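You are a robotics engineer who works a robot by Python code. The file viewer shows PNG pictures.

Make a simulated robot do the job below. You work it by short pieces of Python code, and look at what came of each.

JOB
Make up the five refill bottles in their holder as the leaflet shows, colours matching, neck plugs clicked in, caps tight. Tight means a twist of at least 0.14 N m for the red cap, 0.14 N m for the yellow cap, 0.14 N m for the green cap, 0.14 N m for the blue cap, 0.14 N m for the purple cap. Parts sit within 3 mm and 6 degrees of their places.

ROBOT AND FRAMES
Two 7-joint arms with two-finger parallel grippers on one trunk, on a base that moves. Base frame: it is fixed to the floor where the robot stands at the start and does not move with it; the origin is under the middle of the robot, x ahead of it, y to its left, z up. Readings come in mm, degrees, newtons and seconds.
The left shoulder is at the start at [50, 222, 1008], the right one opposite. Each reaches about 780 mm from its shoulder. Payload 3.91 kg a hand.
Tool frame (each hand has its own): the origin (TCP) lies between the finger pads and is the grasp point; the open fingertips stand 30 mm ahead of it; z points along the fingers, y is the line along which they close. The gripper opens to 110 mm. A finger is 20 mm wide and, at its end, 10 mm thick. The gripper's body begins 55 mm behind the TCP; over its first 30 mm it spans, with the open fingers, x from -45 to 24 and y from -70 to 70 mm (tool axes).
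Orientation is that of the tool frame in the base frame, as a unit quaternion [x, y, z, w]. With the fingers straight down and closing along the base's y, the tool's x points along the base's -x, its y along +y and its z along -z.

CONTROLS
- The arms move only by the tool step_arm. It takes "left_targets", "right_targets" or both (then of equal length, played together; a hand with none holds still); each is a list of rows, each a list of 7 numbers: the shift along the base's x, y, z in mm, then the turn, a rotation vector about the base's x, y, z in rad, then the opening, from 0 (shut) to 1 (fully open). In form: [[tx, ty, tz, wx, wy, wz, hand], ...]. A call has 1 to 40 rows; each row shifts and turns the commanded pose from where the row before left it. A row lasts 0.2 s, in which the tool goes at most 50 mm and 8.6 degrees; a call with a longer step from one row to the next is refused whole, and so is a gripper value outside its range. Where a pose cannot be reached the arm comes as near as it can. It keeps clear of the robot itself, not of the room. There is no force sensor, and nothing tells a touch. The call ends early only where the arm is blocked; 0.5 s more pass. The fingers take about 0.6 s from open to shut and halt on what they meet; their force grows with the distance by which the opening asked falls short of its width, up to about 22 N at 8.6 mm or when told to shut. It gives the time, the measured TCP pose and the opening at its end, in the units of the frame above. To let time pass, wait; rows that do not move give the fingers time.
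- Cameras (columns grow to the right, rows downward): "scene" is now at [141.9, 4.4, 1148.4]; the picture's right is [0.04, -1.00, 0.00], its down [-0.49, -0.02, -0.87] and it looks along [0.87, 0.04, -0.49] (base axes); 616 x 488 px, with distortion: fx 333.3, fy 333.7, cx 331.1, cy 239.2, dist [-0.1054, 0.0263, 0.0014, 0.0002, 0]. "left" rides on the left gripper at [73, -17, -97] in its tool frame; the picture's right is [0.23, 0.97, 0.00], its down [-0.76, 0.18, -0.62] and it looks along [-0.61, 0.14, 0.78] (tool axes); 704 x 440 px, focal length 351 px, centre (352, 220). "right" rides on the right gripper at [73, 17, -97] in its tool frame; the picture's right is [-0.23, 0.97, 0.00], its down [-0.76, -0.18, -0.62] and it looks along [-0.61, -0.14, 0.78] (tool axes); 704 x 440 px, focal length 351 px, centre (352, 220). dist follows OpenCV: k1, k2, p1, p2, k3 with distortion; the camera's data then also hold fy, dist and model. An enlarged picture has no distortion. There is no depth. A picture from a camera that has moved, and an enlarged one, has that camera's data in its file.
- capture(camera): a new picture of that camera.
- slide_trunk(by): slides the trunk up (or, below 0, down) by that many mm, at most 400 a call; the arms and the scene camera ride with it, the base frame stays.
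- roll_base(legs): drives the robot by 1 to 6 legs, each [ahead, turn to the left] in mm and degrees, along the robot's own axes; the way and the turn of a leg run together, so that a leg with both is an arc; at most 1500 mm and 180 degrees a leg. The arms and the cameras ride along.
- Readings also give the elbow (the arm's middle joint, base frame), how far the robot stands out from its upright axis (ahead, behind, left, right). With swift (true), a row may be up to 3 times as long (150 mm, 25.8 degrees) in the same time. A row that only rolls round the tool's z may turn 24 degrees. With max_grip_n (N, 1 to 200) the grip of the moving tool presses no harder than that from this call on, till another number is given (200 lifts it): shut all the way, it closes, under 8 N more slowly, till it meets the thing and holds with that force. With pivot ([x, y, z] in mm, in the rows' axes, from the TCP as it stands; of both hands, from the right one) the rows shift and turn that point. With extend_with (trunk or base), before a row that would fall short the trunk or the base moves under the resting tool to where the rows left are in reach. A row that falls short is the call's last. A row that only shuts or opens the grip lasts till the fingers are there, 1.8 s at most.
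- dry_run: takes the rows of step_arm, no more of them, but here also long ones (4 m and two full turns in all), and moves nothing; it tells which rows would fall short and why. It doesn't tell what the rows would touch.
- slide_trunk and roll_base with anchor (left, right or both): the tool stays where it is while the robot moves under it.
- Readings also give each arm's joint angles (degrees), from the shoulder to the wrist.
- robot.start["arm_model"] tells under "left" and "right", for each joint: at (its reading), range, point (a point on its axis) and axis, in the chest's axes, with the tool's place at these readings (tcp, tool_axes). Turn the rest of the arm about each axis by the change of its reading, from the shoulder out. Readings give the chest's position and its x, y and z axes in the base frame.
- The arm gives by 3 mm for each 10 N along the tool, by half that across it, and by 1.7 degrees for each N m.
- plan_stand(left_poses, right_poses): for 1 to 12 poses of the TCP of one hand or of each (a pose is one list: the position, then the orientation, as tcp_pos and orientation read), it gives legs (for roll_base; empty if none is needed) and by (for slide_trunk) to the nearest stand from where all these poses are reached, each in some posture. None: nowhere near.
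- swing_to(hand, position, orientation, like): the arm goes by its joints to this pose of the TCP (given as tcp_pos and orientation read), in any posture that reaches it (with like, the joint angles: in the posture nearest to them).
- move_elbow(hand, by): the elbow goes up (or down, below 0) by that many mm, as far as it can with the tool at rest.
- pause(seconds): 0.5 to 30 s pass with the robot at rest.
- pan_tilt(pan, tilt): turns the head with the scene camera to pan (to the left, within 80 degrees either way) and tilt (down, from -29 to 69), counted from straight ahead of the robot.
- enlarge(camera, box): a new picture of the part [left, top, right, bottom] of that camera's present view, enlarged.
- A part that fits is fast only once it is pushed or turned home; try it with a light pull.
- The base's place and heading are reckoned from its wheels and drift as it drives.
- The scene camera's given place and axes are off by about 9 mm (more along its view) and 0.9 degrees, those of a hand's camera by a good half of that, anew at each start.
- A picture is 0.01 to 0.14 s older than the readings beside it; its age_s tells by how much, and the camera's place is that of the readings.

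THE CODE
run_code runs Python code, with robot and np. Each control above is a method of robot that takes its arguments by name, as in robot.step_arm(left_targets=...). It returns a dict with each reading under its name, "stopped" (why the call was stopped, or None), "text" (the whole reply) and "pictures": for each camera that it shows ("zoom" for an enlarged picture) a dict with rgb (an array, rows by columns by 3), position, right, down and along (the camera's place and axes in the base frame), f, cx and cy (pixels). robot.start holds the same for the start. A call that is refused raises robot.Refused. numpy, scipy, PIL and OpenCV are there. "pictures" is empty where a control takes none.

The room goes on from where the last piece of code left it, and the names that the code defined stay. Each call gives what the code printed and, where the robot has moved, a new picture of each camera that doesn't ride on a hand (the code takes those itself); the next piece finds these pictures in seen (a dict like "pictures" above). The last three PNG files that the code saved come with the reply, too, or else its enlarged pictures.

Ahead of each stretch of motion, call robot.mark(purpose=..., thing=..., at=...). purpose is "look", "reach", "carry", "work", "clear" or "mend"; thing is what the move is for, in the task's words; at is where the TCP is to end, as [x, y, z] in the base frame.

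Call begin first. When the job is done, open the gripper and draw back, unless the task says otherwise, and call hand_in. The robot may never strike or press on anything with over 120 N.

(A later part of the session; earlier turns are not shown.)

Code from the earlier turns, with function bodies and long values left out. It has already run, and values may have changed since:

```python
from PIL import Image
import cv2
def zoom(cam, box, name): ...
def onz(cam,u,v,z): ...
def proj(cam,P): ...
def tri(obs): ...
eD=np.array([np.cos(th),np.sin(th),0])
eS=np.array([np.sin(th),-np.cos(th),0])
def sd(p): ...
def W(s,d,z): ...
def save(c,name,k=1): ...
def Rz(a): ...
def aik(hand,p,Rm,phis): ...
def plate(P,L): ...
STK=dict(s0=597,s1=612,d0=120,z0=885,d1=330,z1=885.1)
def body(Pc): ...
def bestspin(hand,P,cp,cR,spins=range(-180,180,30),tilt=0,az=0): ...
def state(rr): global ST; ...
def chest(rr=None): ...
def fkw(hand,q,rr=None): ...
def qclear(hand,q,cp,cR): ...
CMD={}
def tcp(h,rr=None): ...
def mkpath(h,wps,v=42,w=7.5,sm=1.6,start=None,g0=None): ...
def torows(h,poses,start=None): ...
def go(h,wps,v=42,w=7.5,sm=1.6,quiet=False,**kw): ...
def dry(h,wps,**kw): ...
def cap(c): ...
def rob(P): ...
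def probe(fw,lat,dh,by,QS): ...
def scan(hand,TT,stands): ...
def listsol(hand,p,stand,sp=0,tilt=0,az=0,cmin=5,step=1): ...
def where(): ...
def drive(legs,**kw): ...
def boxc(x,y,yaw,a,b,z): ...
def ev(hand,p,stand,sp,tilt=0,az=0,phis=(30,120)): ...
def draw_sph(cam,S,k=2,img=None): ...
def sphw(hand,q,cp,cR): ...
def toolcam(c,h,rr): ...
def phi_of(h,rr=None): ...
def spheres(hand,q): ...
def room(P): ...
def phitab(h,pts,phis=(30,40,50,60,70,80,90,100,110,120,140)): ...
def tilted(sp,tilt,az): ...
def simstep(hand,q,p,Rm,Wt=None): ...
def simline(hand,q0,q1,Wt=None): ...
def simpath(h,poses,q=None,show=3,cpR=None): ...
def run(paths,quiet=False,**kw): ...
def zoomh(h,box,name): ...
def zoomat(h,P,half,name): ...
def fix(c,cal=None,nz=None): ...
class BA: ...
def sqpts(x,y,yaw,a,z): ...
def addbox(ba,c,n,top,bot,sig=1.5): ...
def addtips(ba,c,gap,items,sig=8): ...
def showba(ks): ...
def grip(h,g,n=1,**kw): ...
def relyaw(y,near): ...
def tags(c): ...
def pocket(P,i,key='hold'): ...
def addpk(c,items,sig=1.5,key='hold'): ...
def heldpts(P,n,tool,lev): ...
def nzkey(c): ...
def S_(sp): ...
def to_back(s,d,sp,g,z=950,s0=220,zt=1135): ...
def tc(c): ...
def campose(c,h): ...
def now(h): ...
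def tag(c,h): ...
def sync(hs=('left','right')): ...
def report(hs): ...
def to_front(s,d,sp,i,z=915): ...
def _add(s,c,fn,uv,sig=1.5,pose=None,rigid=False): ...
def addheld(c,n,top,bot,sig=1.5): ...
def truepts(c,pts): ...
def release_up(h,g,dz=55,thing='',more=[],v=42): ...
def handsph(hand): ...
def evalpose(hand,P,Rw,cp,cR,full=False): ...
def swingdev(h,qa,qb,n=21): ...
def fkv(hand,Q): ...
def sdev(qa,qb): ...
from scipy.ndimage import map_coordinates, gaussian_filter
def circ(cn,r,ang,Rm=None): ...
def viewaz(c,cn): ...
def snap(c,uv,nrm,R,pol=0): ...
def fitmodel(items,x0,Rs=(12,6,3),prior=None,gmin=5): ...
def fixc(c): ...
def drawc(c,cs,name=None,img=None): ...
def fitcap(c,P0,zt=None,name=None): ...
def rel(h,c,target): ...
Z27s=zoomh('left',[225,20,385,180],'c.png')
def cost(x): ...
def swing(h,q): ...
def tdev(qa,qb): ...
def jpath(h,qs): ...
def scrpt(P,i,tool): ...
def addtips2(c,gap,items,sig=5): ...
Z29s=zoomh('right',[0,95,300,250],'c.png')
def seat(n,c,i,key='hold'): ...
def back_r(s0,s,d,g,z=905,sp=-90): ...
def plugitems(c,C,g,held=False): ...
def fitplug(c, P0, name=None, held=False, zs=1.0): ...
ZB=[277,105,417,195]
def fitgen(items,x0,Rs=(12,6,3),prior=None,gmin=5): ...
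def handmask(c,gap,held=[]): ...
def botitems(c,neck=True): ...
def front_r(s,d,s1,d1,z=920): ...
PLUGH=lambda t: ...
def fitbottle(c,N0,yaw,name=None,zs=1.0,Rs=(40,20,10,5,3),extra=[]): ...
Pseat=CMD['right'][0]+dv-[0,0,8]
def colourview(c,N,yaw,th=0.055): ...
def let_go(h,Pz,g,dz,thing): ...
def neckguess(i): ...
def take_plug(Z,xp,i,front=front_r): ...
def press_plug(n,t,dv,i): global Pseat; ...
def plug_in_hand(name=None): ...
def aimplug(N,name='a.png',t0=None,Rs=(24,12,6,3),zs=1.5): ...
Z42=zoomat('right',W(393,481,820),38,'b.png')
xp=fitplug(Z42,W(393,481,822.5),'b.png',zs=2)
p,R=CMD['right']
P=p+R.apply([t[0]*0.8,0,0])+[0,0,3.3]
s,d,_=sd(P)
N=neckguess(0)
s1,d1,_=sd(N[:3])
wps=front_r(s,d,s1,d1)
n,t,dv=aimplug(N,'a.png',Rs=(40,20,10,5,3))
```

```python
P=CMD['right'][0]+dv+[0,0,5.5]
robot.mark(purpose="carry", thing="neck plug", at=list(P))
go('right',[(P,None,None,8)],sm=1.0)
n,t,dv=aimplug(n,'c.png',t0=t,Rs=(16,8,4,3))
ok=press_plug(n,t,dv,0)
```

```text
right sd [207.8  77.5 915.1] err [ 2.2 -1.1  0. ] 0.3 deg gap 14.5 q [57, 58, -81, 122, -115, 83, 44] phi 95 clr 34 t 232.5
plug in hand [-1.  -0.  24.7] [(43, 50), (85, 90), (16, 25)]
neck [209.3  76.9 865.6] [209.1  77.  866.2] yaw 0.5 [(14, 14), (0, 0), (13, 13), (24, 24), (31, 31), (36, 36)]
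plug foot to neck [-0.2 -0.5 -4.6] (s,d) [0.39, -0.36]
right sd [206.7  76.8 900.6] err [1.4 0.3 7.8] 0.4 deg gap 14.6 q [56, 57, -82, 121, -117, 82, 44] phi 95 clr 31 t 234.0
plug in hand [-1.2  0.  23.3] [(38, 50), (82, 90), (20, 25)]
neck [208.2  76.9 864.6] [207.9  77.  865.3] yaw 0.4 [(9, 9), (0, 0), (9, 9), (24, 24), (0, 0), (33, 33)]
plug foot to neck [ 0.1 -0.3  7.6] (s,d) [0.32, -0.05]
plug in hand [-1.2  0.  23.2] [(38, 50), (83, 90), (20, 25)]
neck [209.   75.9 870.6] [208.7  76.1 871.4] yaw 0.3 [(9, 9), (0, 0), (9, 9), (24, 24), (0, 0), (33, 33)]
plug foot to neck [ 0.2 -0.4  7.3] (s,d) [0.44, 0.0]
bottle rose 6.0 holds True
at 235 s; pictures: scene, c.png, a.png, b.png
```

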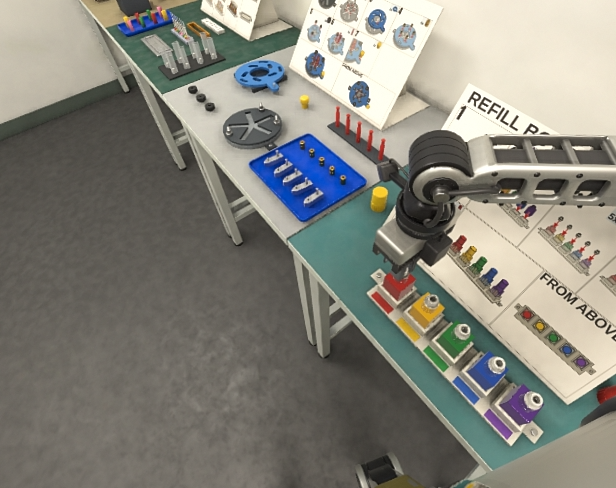

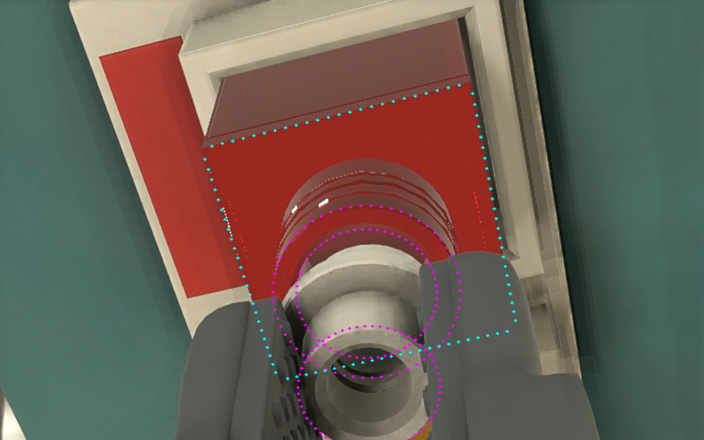

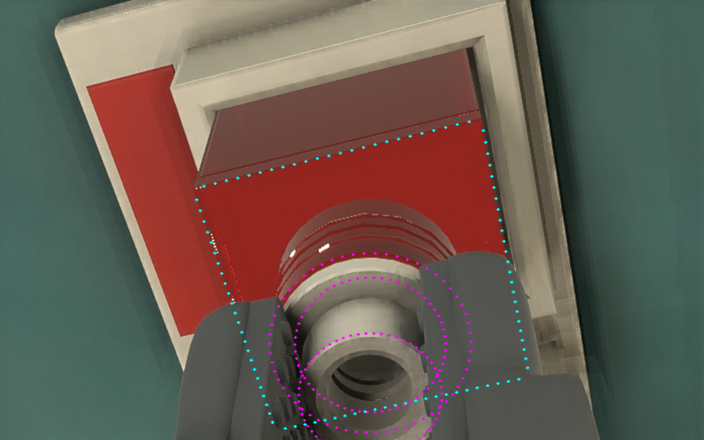

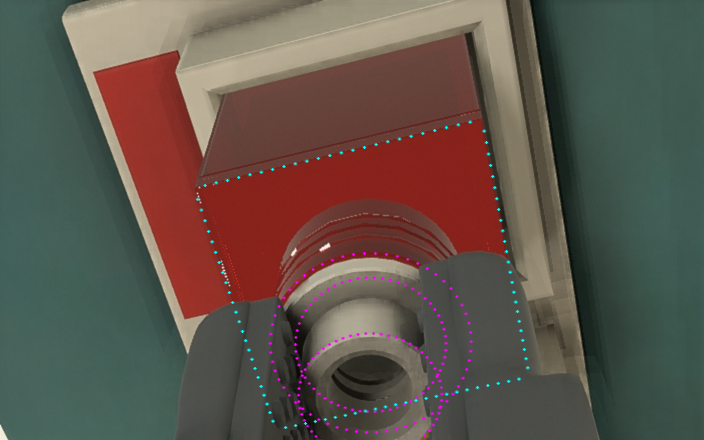

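```python
cp,cR=chest(); Pk=cp+cR@np.array([390,-280,-85.]); print(sd(Pk))
pa=let_go('right',Pseat-[0,0,2],0.3,30,'neck plug')[:4]
pa+=mkpath('right',[(Pseat+[0,0,30],None,0.3,32),(W(205,95,1000),S_(-60),0.3),(Pk,S_(0),0.3)],g0=0.3,start=pa[-1][:2])
robot.mark(purpose="reach", thing="stick", at=list(Pk))
q=simpath('right',pa,show=0); run({'right':pa})
R44=tag(cap('right'),'right'); Z44=zoomat('right',W(270,80,860),100,'b.png')
robot.mark(purpose="reach", thing="stick (drive to the middle stand)", at=list(W(610,150,1152)))
drive([[0,16.5],[118,0],[0,-86]])
state(robot.pan_tilt(pan=0,tilt=56))
R45=tag(cap('right'),'right'); save(R45,'a.png'); report(['left','right'])
```

```text
[ 182.8  154.  1153.2]
min clr 30
right sd [ 183.5  156.5 1154.1] err [2.5 0.3 1. ] 0.3 deg gap 32.4 q [90, 63, -70, 113, -82, 108, -59] phi 102 clr 127 t 239.5
stopped None {}
robot s,d 338 -239 rel heading -1.8 chest [ 332.8 -236.  1243.4]
left sd [  22.2  101.6 1172.8] err [ 0.1 -0.1  0. ] 0.0 deg gap 29.3 q [96, 77, -71, 122, -75, 110, -80] phi 102 clr 210 t 246.7
right sd [ 625.   144.3 1153.8] err [-0.1 -0.2 -0.1] 0.0 deg gap 32.4 q [90, 63, -69, 113, -82, 108, -59] phi 102 clr 185 t 246.7
at 247 s; pictures: scene, b.png, a.png
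```

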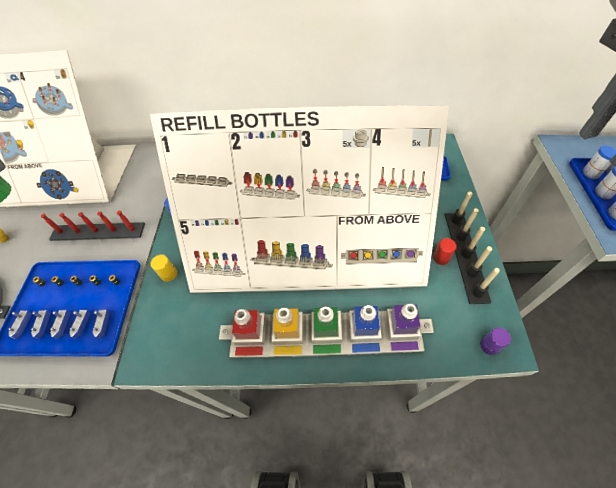

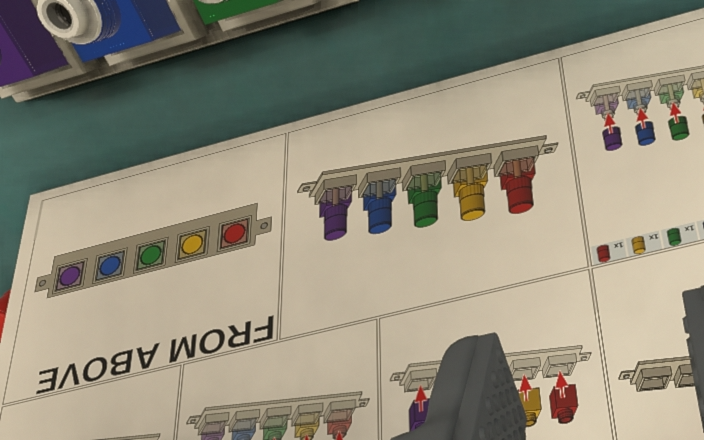

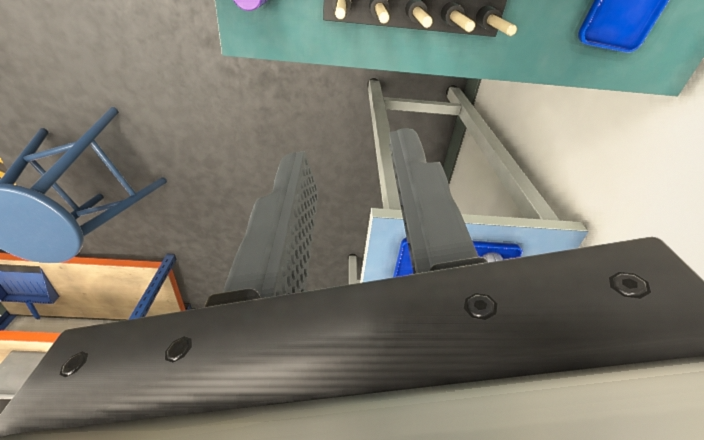

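```python
Z45=zoomh('right',[320,0,530,60],'a.png')
Z45s=tags(zoom('scene',[425,180,535,315],'b.png'))
Z45h=tags(zoom('scene',[215,270,440,370],'c.png'))
```

```text
at 247 s; pictures: a.png, b.png, c.png
```

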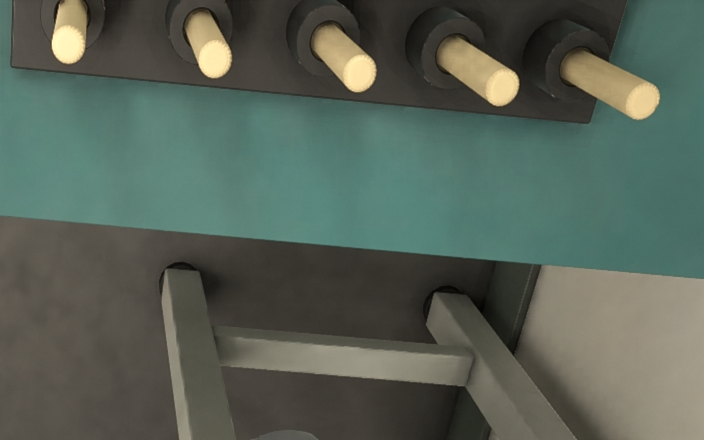

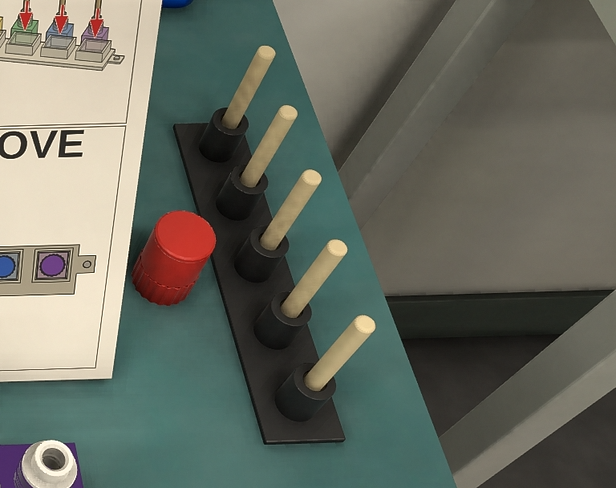

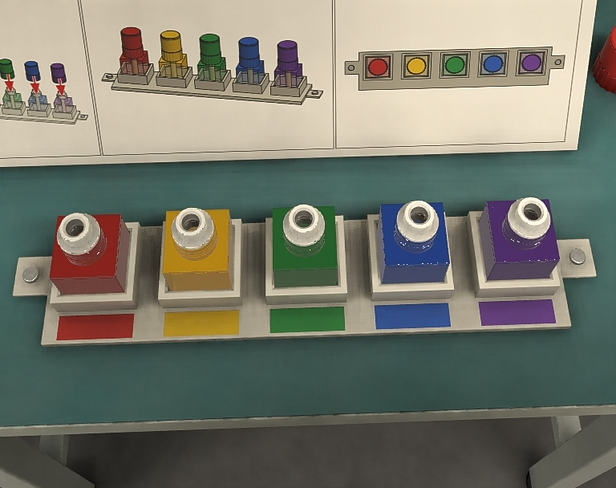

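```python
tR=[(69,45),(214,60),(360,74),(502,88),(643,101)]; tS=[(365,324),(338,247),(312,177),(288,112),(266,51)]
tL=[(64,10),(104,131),(142,238),(174,331),(203,413)]
STKS=[]
for i in range(5):
    p,e=tri([(fixc(Z45),*tR[i]),(fixc(Z45s),*tS[i])]); p2,e2=tri([(fixc(Z45),*tR[i]),(fixc(Z27s),*tL[i])]); STKS.append(p); print(sd(p),np.round(e,1),'| with left',sd(p2),np.round(e2,1))
print('29s',sd(tri([(fixc(Z45),*tR[2]),(fixc(Z29s),124,343)])[0]),sd(tri([(fixc(Z45),*tR[3]),(fixc(Z29s),329,353)])[0]))
for a,b in (((201,26),(291,305)),((329,41),(268,244)),((456,55),(248,180)),((581,68),(231,120))): print('socket',sd(tri([(fixc(Z45),*a),(fixc(Z45s),*b)])[0]))
print('plate',sd(tri([(fixc(Z45),10,67),(fixc(Z45s),344,438)])[0]))
for uv in ((75,226),(190,220),(303,216),(419,212),(533,209)): print('plug',sd(onz(fixc(Z45h),*uv,877.3)))
print('rcap',sd(onz(fixc(Z45s),184,237,846)),'pcap',sd(onz(fixc(tags(cap('scene'))),500,336,846)))
```

```text
[606.7 133.3 879.6] [0.9 0.9] | with left [605.1 134.1 885.5] [0.2 0.2]
[606.6 173.3 880.9] [0.8 0.8] | with left [605.1 173.3 886.8] [0.1 0.1]
[606.6 214.  880.5] [1. 1.] | with left [605.1 213.7 885.7] [0.2 0.2]
[606.4 254.1 881. ] [0.8 0.8] | with left [605.1 253.4 885.7] [0.1 0.1]
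[605.8 294.  882.5] [0.7 0.7] | with left [605.  293.5 884.9] [0. 0.]
29s [605.4 213.8 884.6] [605.4 253.7 884.5]
socket [605.1 173.5 825.8]
socket [606.9 214.9 818.8]
socket [607.  256.1 819.8]
socket [606.8 295.9 823. ]
plate [625.7 113.5 795.9]
plug [210.2  77.3 877.3]
plug [272.3  78.3 877.3]
plug [333.7  78.2 877.3]
plug [396.9  78.  877.3]
plug [459.1  77.4 877.3]
rcap [552.4 203.2 846. ] pcap [597.3  37.5 846. ]
at 247 s; pictures: none, as the robot has not moved
```

```python
STK.update(s0=601,s1=609,d0=133,d1=294,z0=880,z1=880.1)
STKS=[W(605.3,133.5+40*i,885) for i in range(5)]
phitab('right',[(605,133,907,0),(605,294,907,0),(605,294,1000,0),(459,78,990,0),(459,78,910,0),(210,78,990,0),(210,78,910,0)],phis=(60,70,80,90,100,110))
P=STKS[0]+[0,0,62]; wps=[(P+[0,0,70],S_(-10),0.25),(P,S_(0),0.25)]
simpath('right',mkpath('right',wps),show=0)
robot.mark(purpose="reach", thing="stick", at=list(P))
go('right',wps)
Z46=zoomat('right',STKS[0]-[0,0,15],55,'a.png')
```

```text
[60, 70, 80, 90, 100, 110]
(605, 133, 907, 0)          -8  -8  -8  -8  -8  -8 [  33.   54.  -49.  112. -121.   92. -136.]
(605, 294, 907, 0)          -8  -8  -8  -8  -8  -8 [  60.   34.  -64.   67. -116.   87. -154.]
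(605, 294, 1000, 0)         14  14  14  14  14  14 [  69.   37.  -64.   74. -110.   97. -150.]
(459, 78, 990, 0)          127 127 127 127 127 127 [  59.   39.  -72.  127. -110.  102.  -99.]
(459, 78, 910, 0)           87  87  87  87  87  87 [  51.   39.  -78.  121. -123.   94. -104.]
(210, 78, 990, 0)          127 127 127 127 127 127 [  70.   -9.  -85.   89. -110.   98.  -85.]
(210, 78, 910, 0)           87  87  87  87  87  87 [  63.   -9.  -92.   84. -117.   90.  -88.]
min clr 32
right sd [606.7 131.5 946. ] err [-1.4 -2.1 -1. ] 0.2 deg gap 27.6 q [66, 63, -83, 116, -106, 82, -129] phi 90 clr 32 t 250.0
at 250 s; pictures: scene, a.png
```

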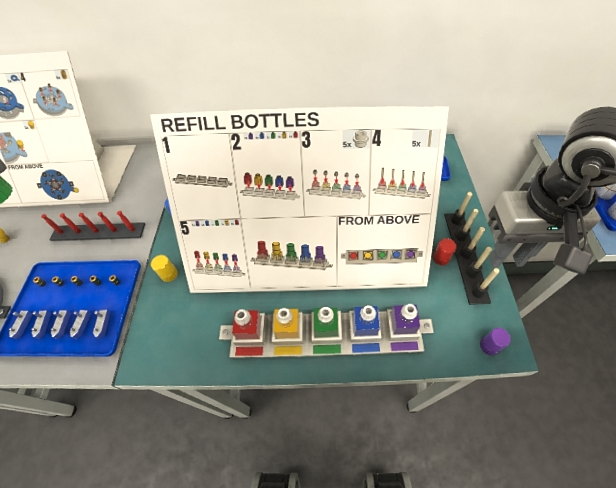

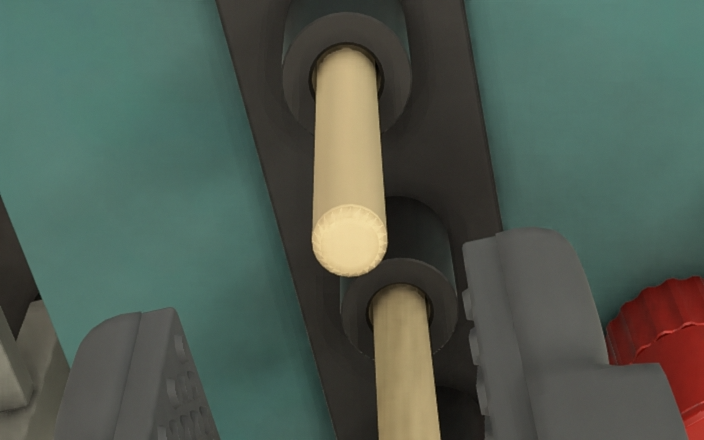

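```python
def stickitems(c,top,axis,L0=3,L1=45,r=4.0,cap_=True,end=None):
    """top(x), axis(x): top centre and unit vector from top to foot"""
    cc=fixc(c); o=np.array(cc['position']); it=[]; t=np.linspace(L0,L1,24)[:,None]
    for sg in (-1,1):
        def fn(x,sg=sg):
            a=axis(x); n=np.cross(a,top(x)-o); n/=np.linalg.norm(n); P=top(x)+a*t+sg*r*n; return P,P+a
        it.append((c,fn))
    def frame(x):
        a=axis(x); u=o-top(x); u-=a*(u@a); u/=np.linalg.norm(u); return np.stack([u,np.cross(-a,u),-a],1)
    if cap_:
        an=np.arange(100,261,8.); it.append((c,lambda x:(circ(top(x)+axis(x)*0.6,r-0.1,an,frame(x)),circ(top(x)+axis(x)*0.6,r-0.1,an+1,frame(x)))))
    if end is not None:
        an2=np.arange(-72,73,8.); it.append((c,lambda x:(circ(top(x)+axis(x)*(end(x)-0.6),r-0.1,an2,frame(x)),circ(top(x)+axis(x)*(end(x)-0.6),r-0.1,an2+1,frame(x)))))
    return it
def drawgen(c,items,x,name,im=None):
    im=c['rgb'].copy() if im is None else im
    for c_,fn in items:
        for p in proj(fixc(c),fn(x)[0]): cv2.circle(im,(int(round(p[0]*8)),int(round(p[1]*8))),7,(255,0,0),-1,cv2.LINE_AA,3)
    if name: save(im,name)
    return im
DOWN=np.array([0,0,-1.])
def fitstick(c,P0,name):
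    it=stickitems(c,lambda x:x[:3],lambda x:DOWN)
    x,q=fitgen(it,P0,Rs=(24,12,6,3),prior=[9,9,0.7],gmin=15); print('stick top',sd(x),q); drawgen(c,it,x,name); return x
it=stickitems(Z46,lambda x:x[:3],lambda x:DOWN); print(sd(fitgen(it,STKS[0],Rs=(24,12,6,3),gmin=15)[0]))
xs=fitstick(Z46,STKS[0],'a.png')
```

```text
[603.8 124.6 903.7]
stick top [603.8 124.6 903.7] [(24, 24), (24, 24), (21, 21)]
at 250 s; pictures: a.png
```

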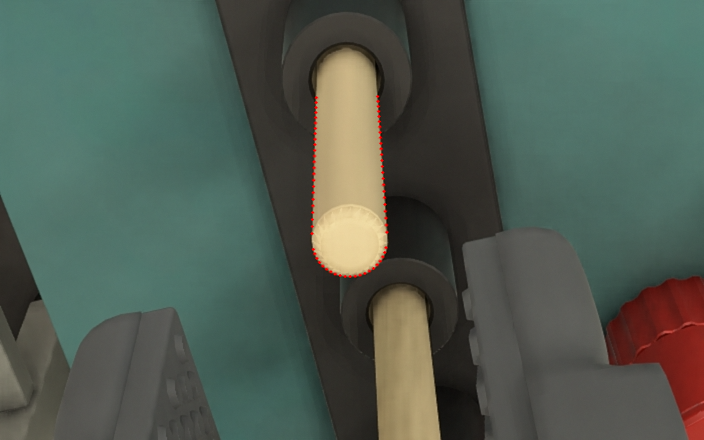

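```python
def fitstick(c,P0,name):
    it=stickitems(c,lambda x:x[:3],lambda x:DOWN,r=4.5)
    x,q=fitgen(it,P0,Rs=(24,12,6,3),prior=[9,9,0.3],gmin=15); print('stick top',sd(x),q); drawgen(c,it,x,name); return x
xs=fitstick(Z46,STKS[0],None)
MOUTH=[W(210.2+62.2*i,78,877.3) for i in range(5)]
def take_stick(Z,xs,i,via=[]):
    P=rel('right',Z,xs+[0,0,21.5]); robot.mark(purpose="reach", thing="stick", at=list(P))
    go('right',[(P,None,0.22)],v=18,quiet=True); grip('right',0)
    assert 6<ST['right_finger_gap']<10
    Q=MOUTH[i]+[0,0,102+12]
    wps=[(P+[0,0,32],None,None,14),(P+[0,0,92],None,None,35)]+via+[(Q+[0,0,12],None,None),(Q,None,None,20)]
    simpath('right',mkpath('right',wps),show=0); tx=dry('right',wps); print(tx); assert 'every row' in tx
    robot.mark(purpose="carry", thing="stick", at=list(Q)); go('right',wps)
take_stick(Z46,xs,4)
ZD=[247,20,447,185]
Z47=zoomh('right',ZD,'a.png'); Z47s=tags(zoom('scene',[370,230,470,340],'b.png'))
```

```text
stick top [605.6 132.9 885.1] [(24, 24), (24, 24), (21, 21)]
right sd [603.3 134.1 905.1] err [-1.1  0.4 -2.6] 0.2 deg gap 7.8 q [62, 61, -85, 112, -110, 77, -129] phi 89 clr -8 t 251.7
min clr -3
every row is in reach
right sd [461.4  78.  990.1] err [ 0.9 -2.2 -1.2] 0.2 deg gap 7.8 q [71, 41, -84, 128, -105, 94, -96] phi 99 clr 132 t 254.2
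at 254 s; pictures: scene, a.png, b.png
```

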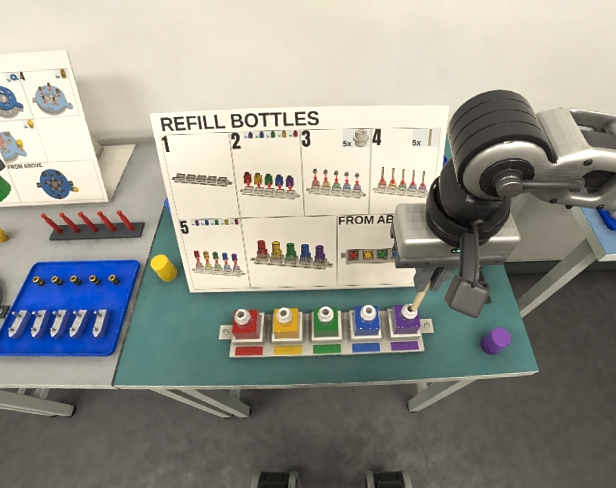

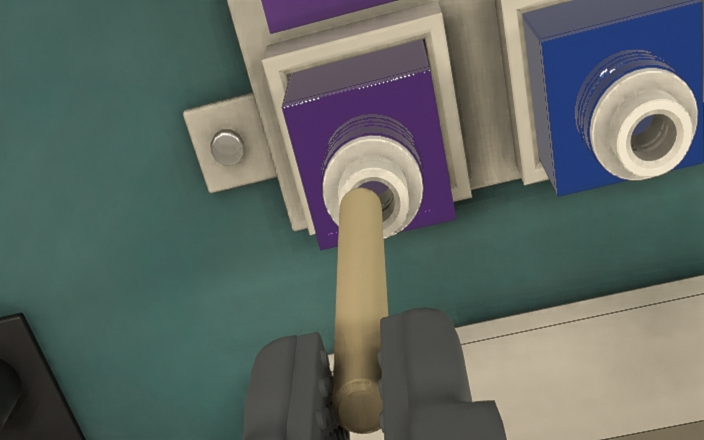

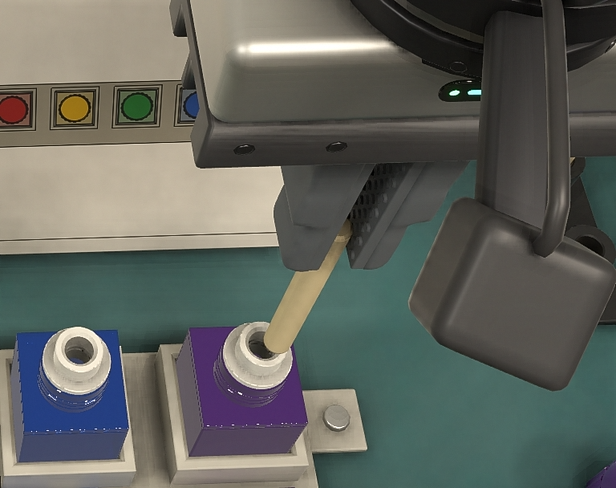

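```python
ZE=[262,40,432,190]
def aimstick(i,name='a.png',M0=None,Ls=(80,3)):
    z=tag(robot.enlarge(camera='right',box=ZE)['pictures']['zoom'],'right'); p,R=z['tool']; handmask(z,ST['right_finger_gap']+1.5)
    top=lambda x:p+R.apply(x[:3]); ax=lambda x:R.apply(np.array([np.tan(np.radians(x[3])),np.tan(np.radians(x[4])),1])/np.sqrt(1+np.tan(np.radians(x[3]))**2+np.tan(np.radians(x[4]))**2))
    z0={k:v for k,v in z.items() if k!='mask'}
    it=stickitems(z,top,ax,L0=14,L1=74,r=4.5,cap_=False,end=lambda x:x[5]); best=None
    an=np.r_[np.arange(-50,51,8.),np.arange(140,221,8.)]
    it.append((z0,lambda x:(circ(top(x)-[0,0,0.6],4.4,viewaz(fixc(z),top(x))+an),circ(top(x)-[0,0,0.6],4.4,viewaz(fixc(z),top(x))+an+1))))
    for x_ in (-2,0,2):
      for z_ in (20,22,24):
        x,q=fitgen(it,[x_,0,z_,0,0,Ls[0]],Rs=(10,5,3),prior=[5,0.5,2,1.0,0.5,Ls[1]]); sc=sum(a for a,b in q)
        if best is None or sc>best[0]: best=(sc,x,q)
    sc,x,q=best; foot=top(x)+ax(x)*x[5]; print('stick in hand',x,q)
    zm={k:v for k,v in z.items() if k not in('_s','_f')}; m=z['mask'].copy()
    pts=np.vstack([circ(c_,5.2,np.arange(0,360,20.)) for c_ in (top(x),foot)]); cv2.fillConvexPoly(m,cv2.convexHull(np.int32(proj(fixc(z),pts))),1); zm['mask']=m
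    M0=MOUTH[i] if M0 is None else M0
    zb=dict(zm); mb=m.copy(); pts=np.vstack([circ(M0-[0,0,h_],14,np.arange(0,360,20.)) for h_ in (0,12)]); cv2.fillConvexPoly(mb,cv2.convexHull(np.int32(proj(fixc(z),pts))),1); zb['mask']=mb
    nb,qb=fitgen(botitems(colourview(zb,M0-[0,0,12],21.8)),np.r_[M0-[0,0,12],21.8],Rs=(24,12,6,3),prior=[9,9,1,1.5],gmin=25)
    az=viewaz(fixc(z),M0); ring=lambda r,dz,a:(zm,lambda x:(circ(x[:3]-[0,0,dz],r,az+a),circ(x[:3]-[0,0,dz],r,az+a+1)))
    itp=[ring(11.5,9,np.r_[np.arange(70,130,5.),np.arange(230,290,5.)]),ring(11.5,11.4,np.arange(-55,56,5.)),ring(8,0,np.arange(-70,71,5.)),ring(4.85,.9,np.arange(0,360,8.))]
    xm,qm_=fitgen(itp,nb[:3]+[0,0,12],Rs=(5,3,2),prior=[3,3,1])
    dv=xm-foot; print('mouth by bottle',sd(nb[:3]+[0,0,12]),'by plug',sd(xm),qm_,'foot to mouth (s,d,z)',np.round([dv@eS,dv@eD,dv[2]],2).tolist())
    im=drawgen(z,it,x,None); drawgen(z,itp,xm,name,im)
    return x,foot,xm,dv
xk,foot,xm,dv=aimstick(4)
print('scene check foot px',proj(fixc(Z47s),foot),'mouth px',proj(fixc(Z47s),xm))
```

```text
stick in hand [ 1.1  0.1 20.6  0.2 -0.3 82.3] [(15, 15), (22, 22), (18, 19), (17, 23)]
mouth by bottle [459.7  81.4 871.2] by plug [459.4  79.6 877.4] [(24, 24), (23, 23), (29, 29), (21, 21)] foot to mouth (s,d,z) [-2.1, 3.25, -9.8]
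scene check foot px [[278.  331.4]] mouth px [[264.2 334. ]]
at 254 s; pictures: a.png
```

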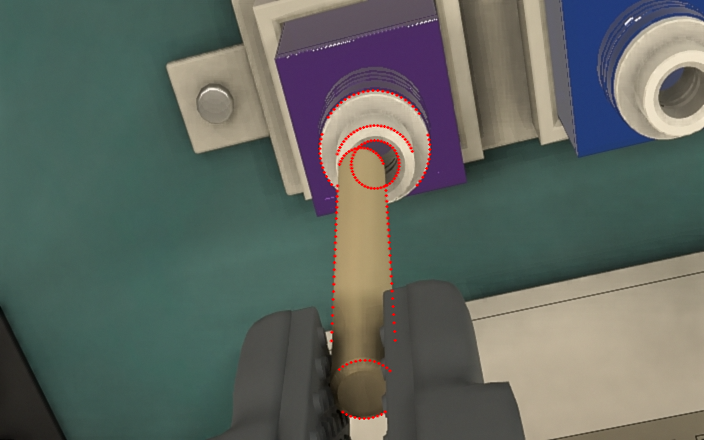

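```python
Zsc=tags(zoom('scene',[375,272,455,335],'b.png'))
az=viewaz(fixc(Zsc),xm); ring=lambda r,dz,a:(Zsc,lambda x:(circ(x[:3]-[0,0,dz],r,az+a),circ(x[:3]-[0,0,dz],r,az+a+1)))
itp=[ring(11.5,9,np.arange(225,300,5.)),ring(11.5,11.4,np.arange(-60,30,5.)),ring(8,0,np.arange(-170,0,5.)),ring(4.85,.9,np.arange(-170,-20,8.))]
xs_,q=fitgen(itp,xm,Rs=(14,8,4,2),prior=[5,5,0.1]); print(sd(xs_),q); off=xs_-xm
p,R=now('right'); top0=p+R.apply(xk[:3]); a0=(foot-top0)/np.linalg.norm(foot-top0)
its=stickitems(Zsc,lambda x:x[:3]-a0*82,lambda x:a0,L0=35,L1=76,r=4.5,cap_=False,end=lambda x:82)
xf,q=fitgen(its,foot+off,Rs=(12,6,3),prior=[5,5,0.1]); print(sd(xf),q)
im=drawgen(Zsc,itp,xs_,None); drawgen(Zsc,its,xf,'b.png',im)
cs=fixc(Zsc); ch=fixc(tag(cap('right'),'right'))
ft,e=tri([(ch,*proj(ch,foot)[0]),({**cs,'position':cs['position']-off},*proj(cs,xf)[0])]); print('foot by two views',sd(ft),e,'length',np.linalg.norm(ft-top0),'to mouth',sd(xm)-sd(ft))
```

```text
[458.5  76.3 877.4] [(15, 15), (18, 18), (33, 34), (19, 19)]
[460.6  72.8 887.2] [(24, 24), (24, 24), (18, 19)]
foot by two views [461.5  76.2 887.2] [0.12884975549322072, 0.12884975549326283] length 82.37860010925817 to mouth [-2.2  3.4 -9.8]
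at 254 s; pictures: b.png
```

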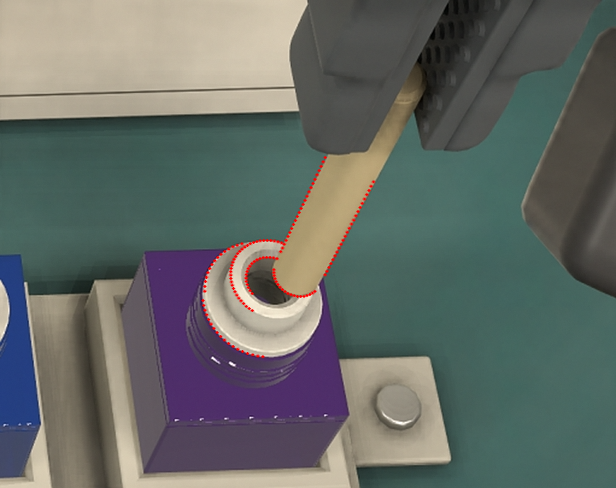

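```python
def insert_stick(xk,dv):
    global Pst
    assert np.linalg.norm(dv[:2])<7 and -18<dv[2]<-3
    P0=CMD['right'][0]+dv; depth=min(68.0,xk[2]+xk[5]-32.3-1.5); Pst=P0-[0,0,depth]
    robot.mark(purpose="carry", thing="stick", at=list(Pst))
    go('right',[(P0+[0,0,4],None,None,7),(P0-[0,0,6],None,None,5),(P0-[0,0,24],None,None,10)],sm=1.0)
    e=(now('right')[0]+tcp('right')[0])/2-CMD['right'][0]
    z=zoomh('right',ZE,'a.png')
    return e,depth
e,depth=insert_stick(xk,dv); print(e,depth)
```

```text
right sd [456.3  81.5 957.6] err [-0.   0.7  0.1] 0.1 deg gap 7.8 q [68, 40, -87, 125, -110, 91, -98] phi 99 clr 112 t 255.8
[-1.4 -0.1  0.9] 68.0
at 256 s; pictures: scene, a.png
```

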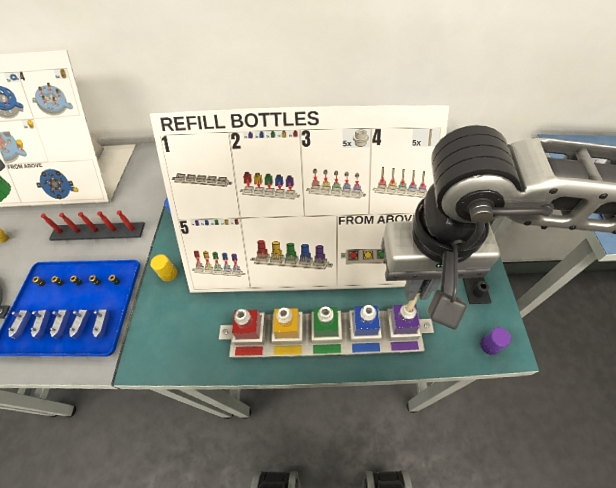

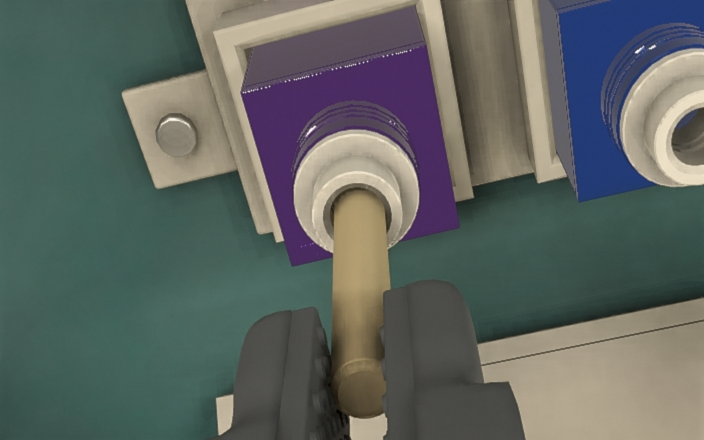

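```python
def finish_stick(i):
    robot.mark(purpose="carry", thing="stick", at=list(Pst))
    go('right',[(Pst+[0,0,8],None,None,18),(Pst,None,None,6)],sm=1.0)
    run({'right':release_up('right',0.22,36,'stick')},quiet=True)
    z=zoomat('right',MOUTH[i],55,'a.png')
    it=stickitems(z,lambda x:x[:3]+[0,0,x[3]],lambda x:DOWN,L0=1,L1=9,r=4.5)
    az=viewaz(fixc(z),MOUTH[i]); ring=lambda r,dz,a:(z,lambda x:(circ(x[:3]-[0,0,dz],r,az+a),circ(x[:3]-[0,0,dz],r,az+a+1)))
    it+=[ring(11.5,9,np.r_[np.arange(70,130,5.),np.arange(230,290,5.)]),ring(11.5,11.4,np.arange(-55,56,5.)),ring(8,0,np.arange(-70,71,5.))]
    p,R=z['tool']; x,q=fitgen(it,[*(p+R.apply([xk[0],0,0]))[:2],877.3,13],Rs=(20,12,6,3),prior=[5,5,1.5,5]); drawgen(z,it,x,'a.png')
    print('mouth',sd(x[:3]),'stick stands out %.1f'%x[3],q); return x
xo=finish_stick(4)
```

```text
right sd [456.4  81.  913.2] err [-0.5  0.4 -0.3] 0.3 deg gap 7.8 q [63, 40, -90, 122, -116, 86, -99] phi 99 clr 90 t 257.1
mouth [459.2  79.  877.1] stick stands out 14.2 [(23, 24), (18, 24), (21, 21), (24, 24), (23, 23), (26, 29)]
at 259 s; pictures: scene, a.png
```

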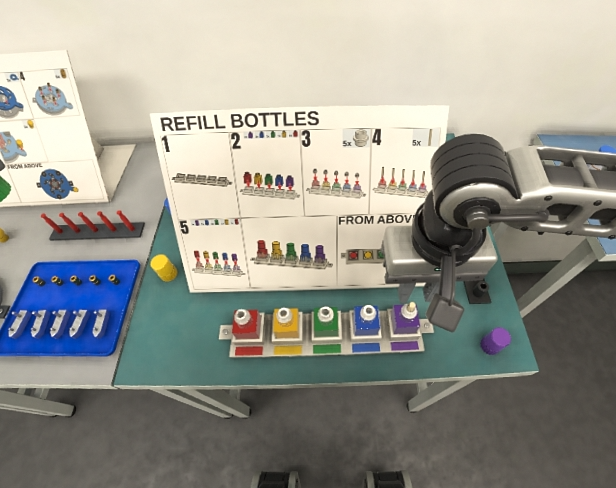

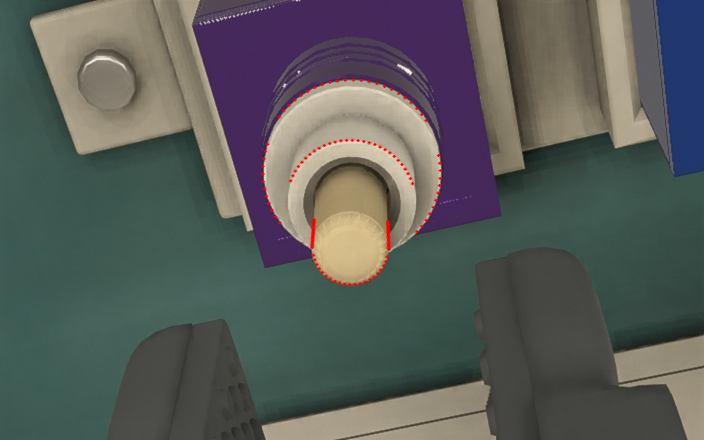

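```python
def fetch_stick(k,i):
    P=STKS[k]+[0,0,62]; via=[(W(600,135,965),None,0.25)] if k>=2 else []
    wps=via+[(P,S_(0),0.25)]
    simpath('right',mkpath('right',wps),show=0)
    robot.mark(purpose="reach", thing="stick", at=list(P)); go('right',wps,quiet=True)
    Z=zoomat('right',STKS[k]-[0,0,15],55,'b.png'); xs=fitstick(Z,STKS[k],'b.png'); assert np.linalg.norm(xs-STKS[k])<6
    take_stick(Z,xs+[0,0,0.7],i,via=[(W(595,150,1003),None,None)] if k>=2 else [])
    return aimstick(i,Ls=(82.3,0.2))
xk,foot,xm,dv=fetch_stick(1,3)
```

```text
min clr 32
stick top [604.5 173.  885.1] [(24, 24), (24, 24), (21, 21)]
right sd [607.2 174.7 906.9] err [-0.  -0.8  0.7] 0.3 deg gap 7.9 q [65, 56, -85, 102, -107, 78, -134] phi 90 clr -8 t 262.4
min clr -4
every row is in reach
right sd [398.   78.4 992.8] err [ 0.8 -1.   1.5] 0.3 deg gap 7.9 q [73, 28, -85, 122, -105, 95, -89] phi 101 clr 131 t 265.2
stick in hand [ 0.5 -0.2 21.5  2.   1.3 82.3] [(14, 16), (23, 23), (19, 19), (19, 23)]
mouth by bottle [397.5  80.7 871.7] by plug [397.1  78.9 878.3] [(24, 24), (23, 23), (28, 29), (0, 0)] foot to mouth (s,d,z) [0.73, 4.28, -10.68]
at 265 s; pictures: scene, b.png, a.png
```

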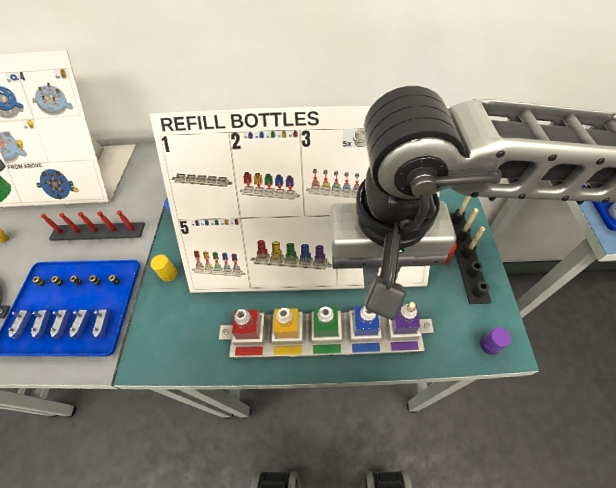

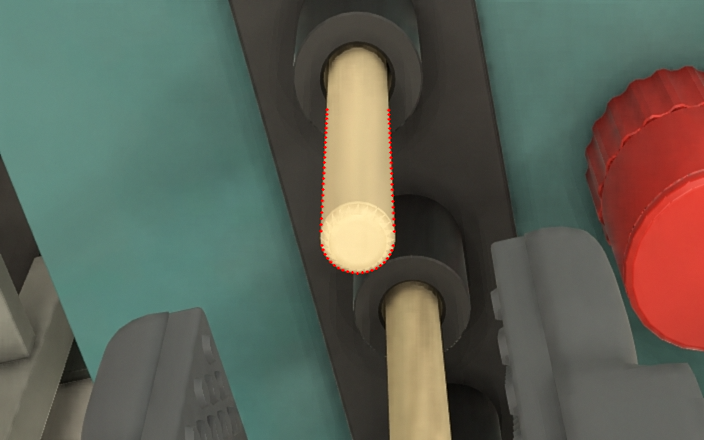

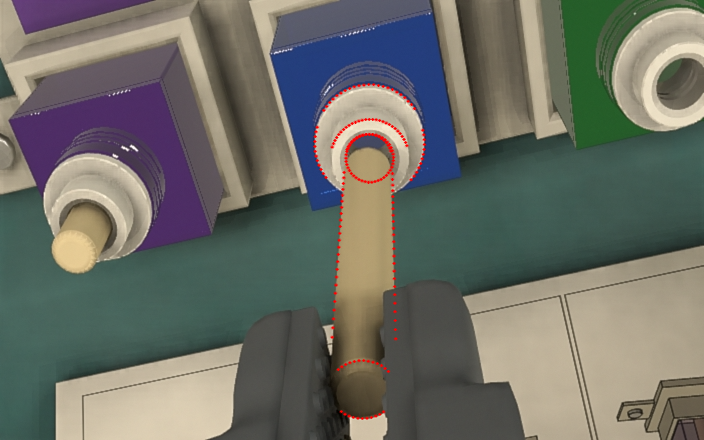

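```python
def chromaview(c,pts,th=0.05):
    uv=np.round(proj(fixc(c),pts)).astype(int); im=c['rgb'].astype(float); ref=np.median(im[uv[:,1],uv[:,0]],0)
    ch=lambda a:(a+6)/(a+6).sum(-1,keepdims=True)
    D=np.linalg.norm(ch(gaussian_filter(im,(0.8,0.8,0)))-ch(ref),axis=-1); D=np.clip((D-0.015)/(th-0.015),0,1)*200
    o={k:v for k,v in c.items() if k not in('_s','_f')}; o['rgb']=np.repeat(D[...,None],3,2); return o
def aimstick(i,name='a.png',M0=None,Ls=(82.3,0.2)):
    z=tag(robot.enlarge(camera='right',box=ZE)['pictures']['zoom'],'right'); p,R=z['tool']; handmask(z,ST['right_finger_gap']+1.5)
    top=lambda x:p+R.apply(x[:3]); ax=lambda x:R.apply(np.array([np.tan(np.radians(x[3])),np.tan(np.radians(x[4])),1])/np.sqrt(1+np.tan(np.radians(x[3]))**2+np.tan(np.radians(x[4]))**2))
    z0={k:v for k,v in z.items() if k!='mask'}; zc=chromaview(z,p+R.apply([[0,0,t_] for t_ in np.linspace(65,92,15)]),0.06)
    mk=lambda c_:stickitems(c_,top,ax,L0=14,L1=74,r=4.5,cap_=False,end=lambda x:x[5])
    an=np.r_[np.arange(-50,51,8.),np.arange(140,221,8.)]
    tp=(z0,lambda x:(circ(top(x)-[0,0,0.6],4.4,viewaz(fixc(z),top(x))+an),circ(top(x)-[0,0,0.6],4.4,viewaz(fixc(z),top(x))+an+1)))
    it=mk(z)[:2]+mk(zc)[2:]+[tp]; best=None
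    for x_ in (-2,0,2):
      for z_ in (20,22,24):
        x,q=fitgen(it,[x_,0,z_,0,0,Ls[0]],Rs=(10,5,3),prior=[5,0.5,1,1.0,0.5,Ls[1]]); sc=sum(a for a,b in q)
        if best is None or sc>best[0]: best=(sc,x,q)
    sc,x,q=best; foot=top(x)+ax(x)*x[5]; print('stick in hand',x,q)
    zm={k:v for k,v in z.items() if k not in('_s','_f')}; m=z['mask'].copy()
    pts=np.vstack([circ(c_,5.2,np.arange(0,360,20.)) for c_ in (top(x),foot)]); cv2.fillConvexPoly(m,cv2.convexHull(np.int32(proj(fixc(z),pts))),1); zm['mask']=m
    M0=MOUTH[i] if M0 is None else M0
    az=viewaz(fixc(z),M0); ring=lambda r,dz,a:(zm,lambda x:(circ(x[:3]-[0,0,dz],r,az+a),circ(x[:3]-[0,0,dz],r,az+a+1)))
    itp=[ring(11.5,9,np.r_[np.arange(70,130,5.),np.arange(230,290,5.)]),ring(11.5,11.4,np.arange(-55,56,5.)),ring(8,0,np.arange(-70,71,5.)),ring(4.85,.9,np.arange(0,360,8.))]
    best=None
    for a_ in (-2,0,2):
      for b_ in (-2,0,2):
        xm,qm_=fitgen(itp,M0+[a_,b_,0],Rs=(7,4,2),prior=[3,3,0.6]); sc=sum(a for a,b in qm_)
        if best is None or sc>best[0]: best=(sc,xm,qm_)
    _,xm,qm_=best
    dv=xm-foot; print('mouth',sd(xm),qm_,'foot to mouth (s,d,z)',np.round([dv@eS,dv@eD,dv[2]],2).tolist())
    im=drawgen(z,it,x,None); drawgen(z,itp,xm,name,im)
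    return x,foot,xm,dv
xk,foot,xm,dv=aimstick(3)
```

```text
stick in hand [ 1.1 -0.  20.5  0.1  0.6 82.3] [(15, 15), (22, 22), (19, 19), (19, 23)]
mouth [397.1  79.2 877.6] [(24, 24), (23, 23), (29, 29), (21, 21)] foot to mouth (s,d,z) [0.08, 2.44, -12.43]
at 265 s; pictures: a.png
```

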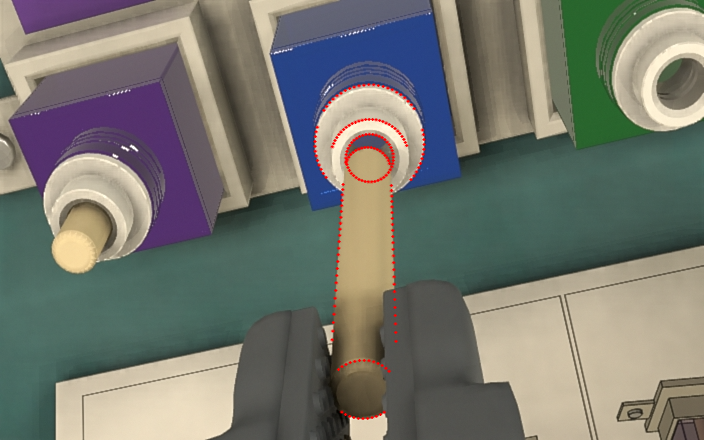

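```python
def insert_all(xk,dv,i):
    global Pst
    assert np.linalg.norm(dv[:2])<7 and -18<dv[2]<-3
    P0=CMD['right'][0]+dv; depth=min(68.5,xk[2]+xk[5]-32.3-1.2); Pst=P0-[0,0,depth]
    robot.mark(purpose="carry", thing="stick", at=list(Pst))
    go('right',[(P0+[0,0,4],None,None,7),(P0-[0,0,6],None,None,5),(P0-[0,0,16],None,None,8)],sm=1.0,quiet=True)
    e=(now('right')[0]+tcp('right')[0])/2-CMD['right'][0]; zz=zoomh('right',ZE,'c.png'); print('err',e)
    # the mouth must have come nearer to the camera by the full way
    zm=handmask(zz,ST['right_finger_gap']+1.5); az=viewaz(fixc(zz),xm); ring=lambda r,dz,a:(zm,lambda x:(circ(x[:3]-[0,0,dz],r,az+a),circ(x[:3]-[0,0,dz],r,az+a+1)))
    p,R=zz['tool']; M=p+R.apply([xk[0],0,xk[2]+xk[5]-16])
    x2,q2=fitgen([ring(11.5,9,np.r_[np.arange(70,130,5.),np.arange(230,290,5.)]),ring(11.5,11.4,np.arange(-55,56,5.)),ring(8,0,np.arange(-70,71,5.))],M,Rs=(10,5,2),prior=[3,3,3]); print('mouth vs expected',x2-M,q2)
    assert e[2]<4 and np.linalg.norm((x2-M)[:2])<2.5
    return finish_stick(i)
xo=insert_all(xk,dv,3)
save(Image.open('a.png').__array__(),'c.png')
xk,foot,xm,dv=fetch_stick(2,2)
```

```text
err [-0.5 -0.4  0.3]
mouth vs expected [-0.2  0.1  2. ] [(24, 24), (23, 23), (29, 29)]
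right sd [397.6  79.8 912. ] err [-0.3 -0.9  1.7] 0.4 deg gap 7.9 q [65, 28, -93, 116, -116, 87, -93] phi 101 clr 89 t 268.1
mouth [397.2  79.3 877.5] stick stands out 13.7 [(22, 24), (22, 24), (21, 21), (24, 24), (23, 23), (28, 29)]
Traceback (most recent call last):
  File "code128", line 16, in <module>
    save(Image.open('a.png').__array__(),'c.png')
         ^^^^^^^^^^^^^^^^^^^^^^^^^^^^^
AttributeError: 'PngImageFile' object has no attribute '__array__'
at 270 s; pictures: scene, c.png, a.png
```

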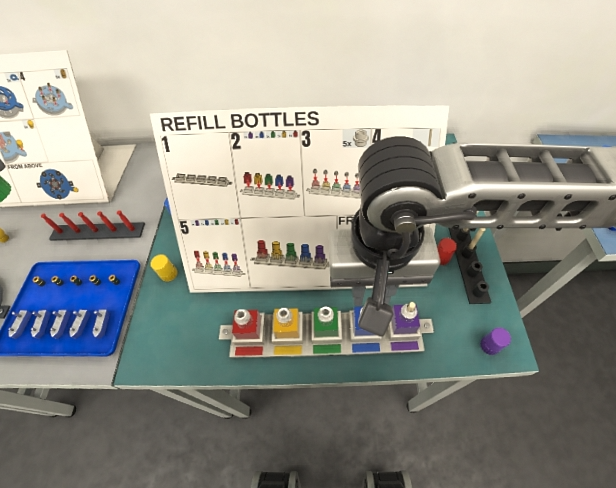

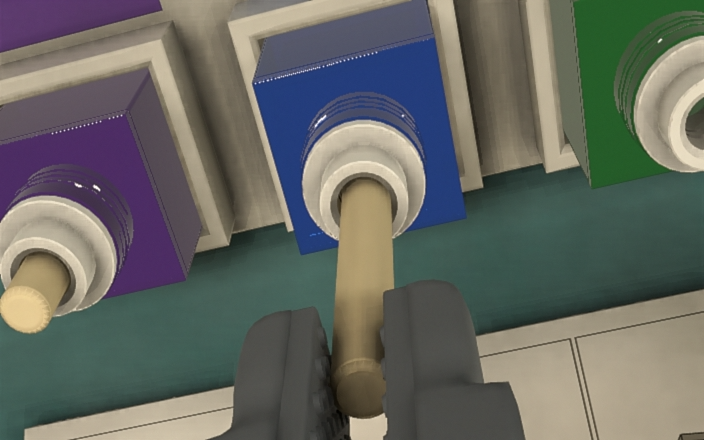

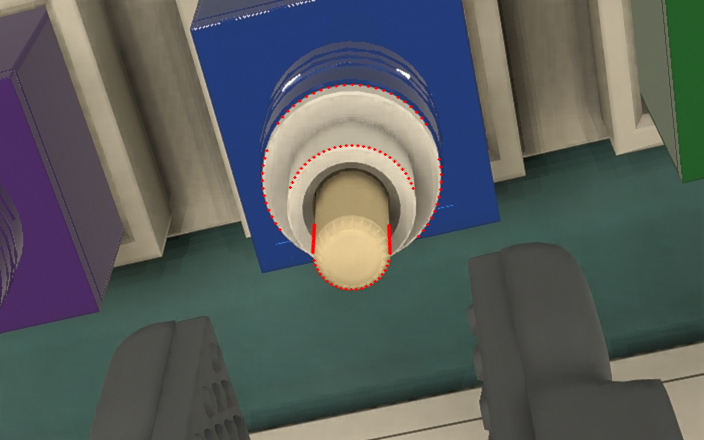

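```python
xk,foot,xm,dv=fetch_stick(2,2)
```

```text
min clr 32
stick top [604.  213.4 886.5] [(24, 24), (24, 24), (21, 21)]
right sd [606.8 212.8 909. ] err [-2.  -0.2  1.5] 0.3 deg gap 7.7 q [70, 51, -88, 93, -104, 77, -138] phi 89 clr -6 t 274.2
min clr -3
every row is in reach
right sd [332.2  77.8 992.5] err [-1.1  2.2  1.2] 0.3 deg gap 7.7 q [76, 15, -88, 113, -103, 94, -84] phi 100 clr 130 t 277.6
stick in hand [-0.2 -0.  23.3  0.4  1.2 82.3] [(15, 15), (22, 23), (17, 19), (17, 22)]
mouth [333.5  78.7 877.4] [(23, 23), (23, 23), (26, 29), (23, 23)] foot to mouth (s,d,z) [3.3, 1.44, -9.57]
at 278 s; pictures: scene, b.png, a.png
```

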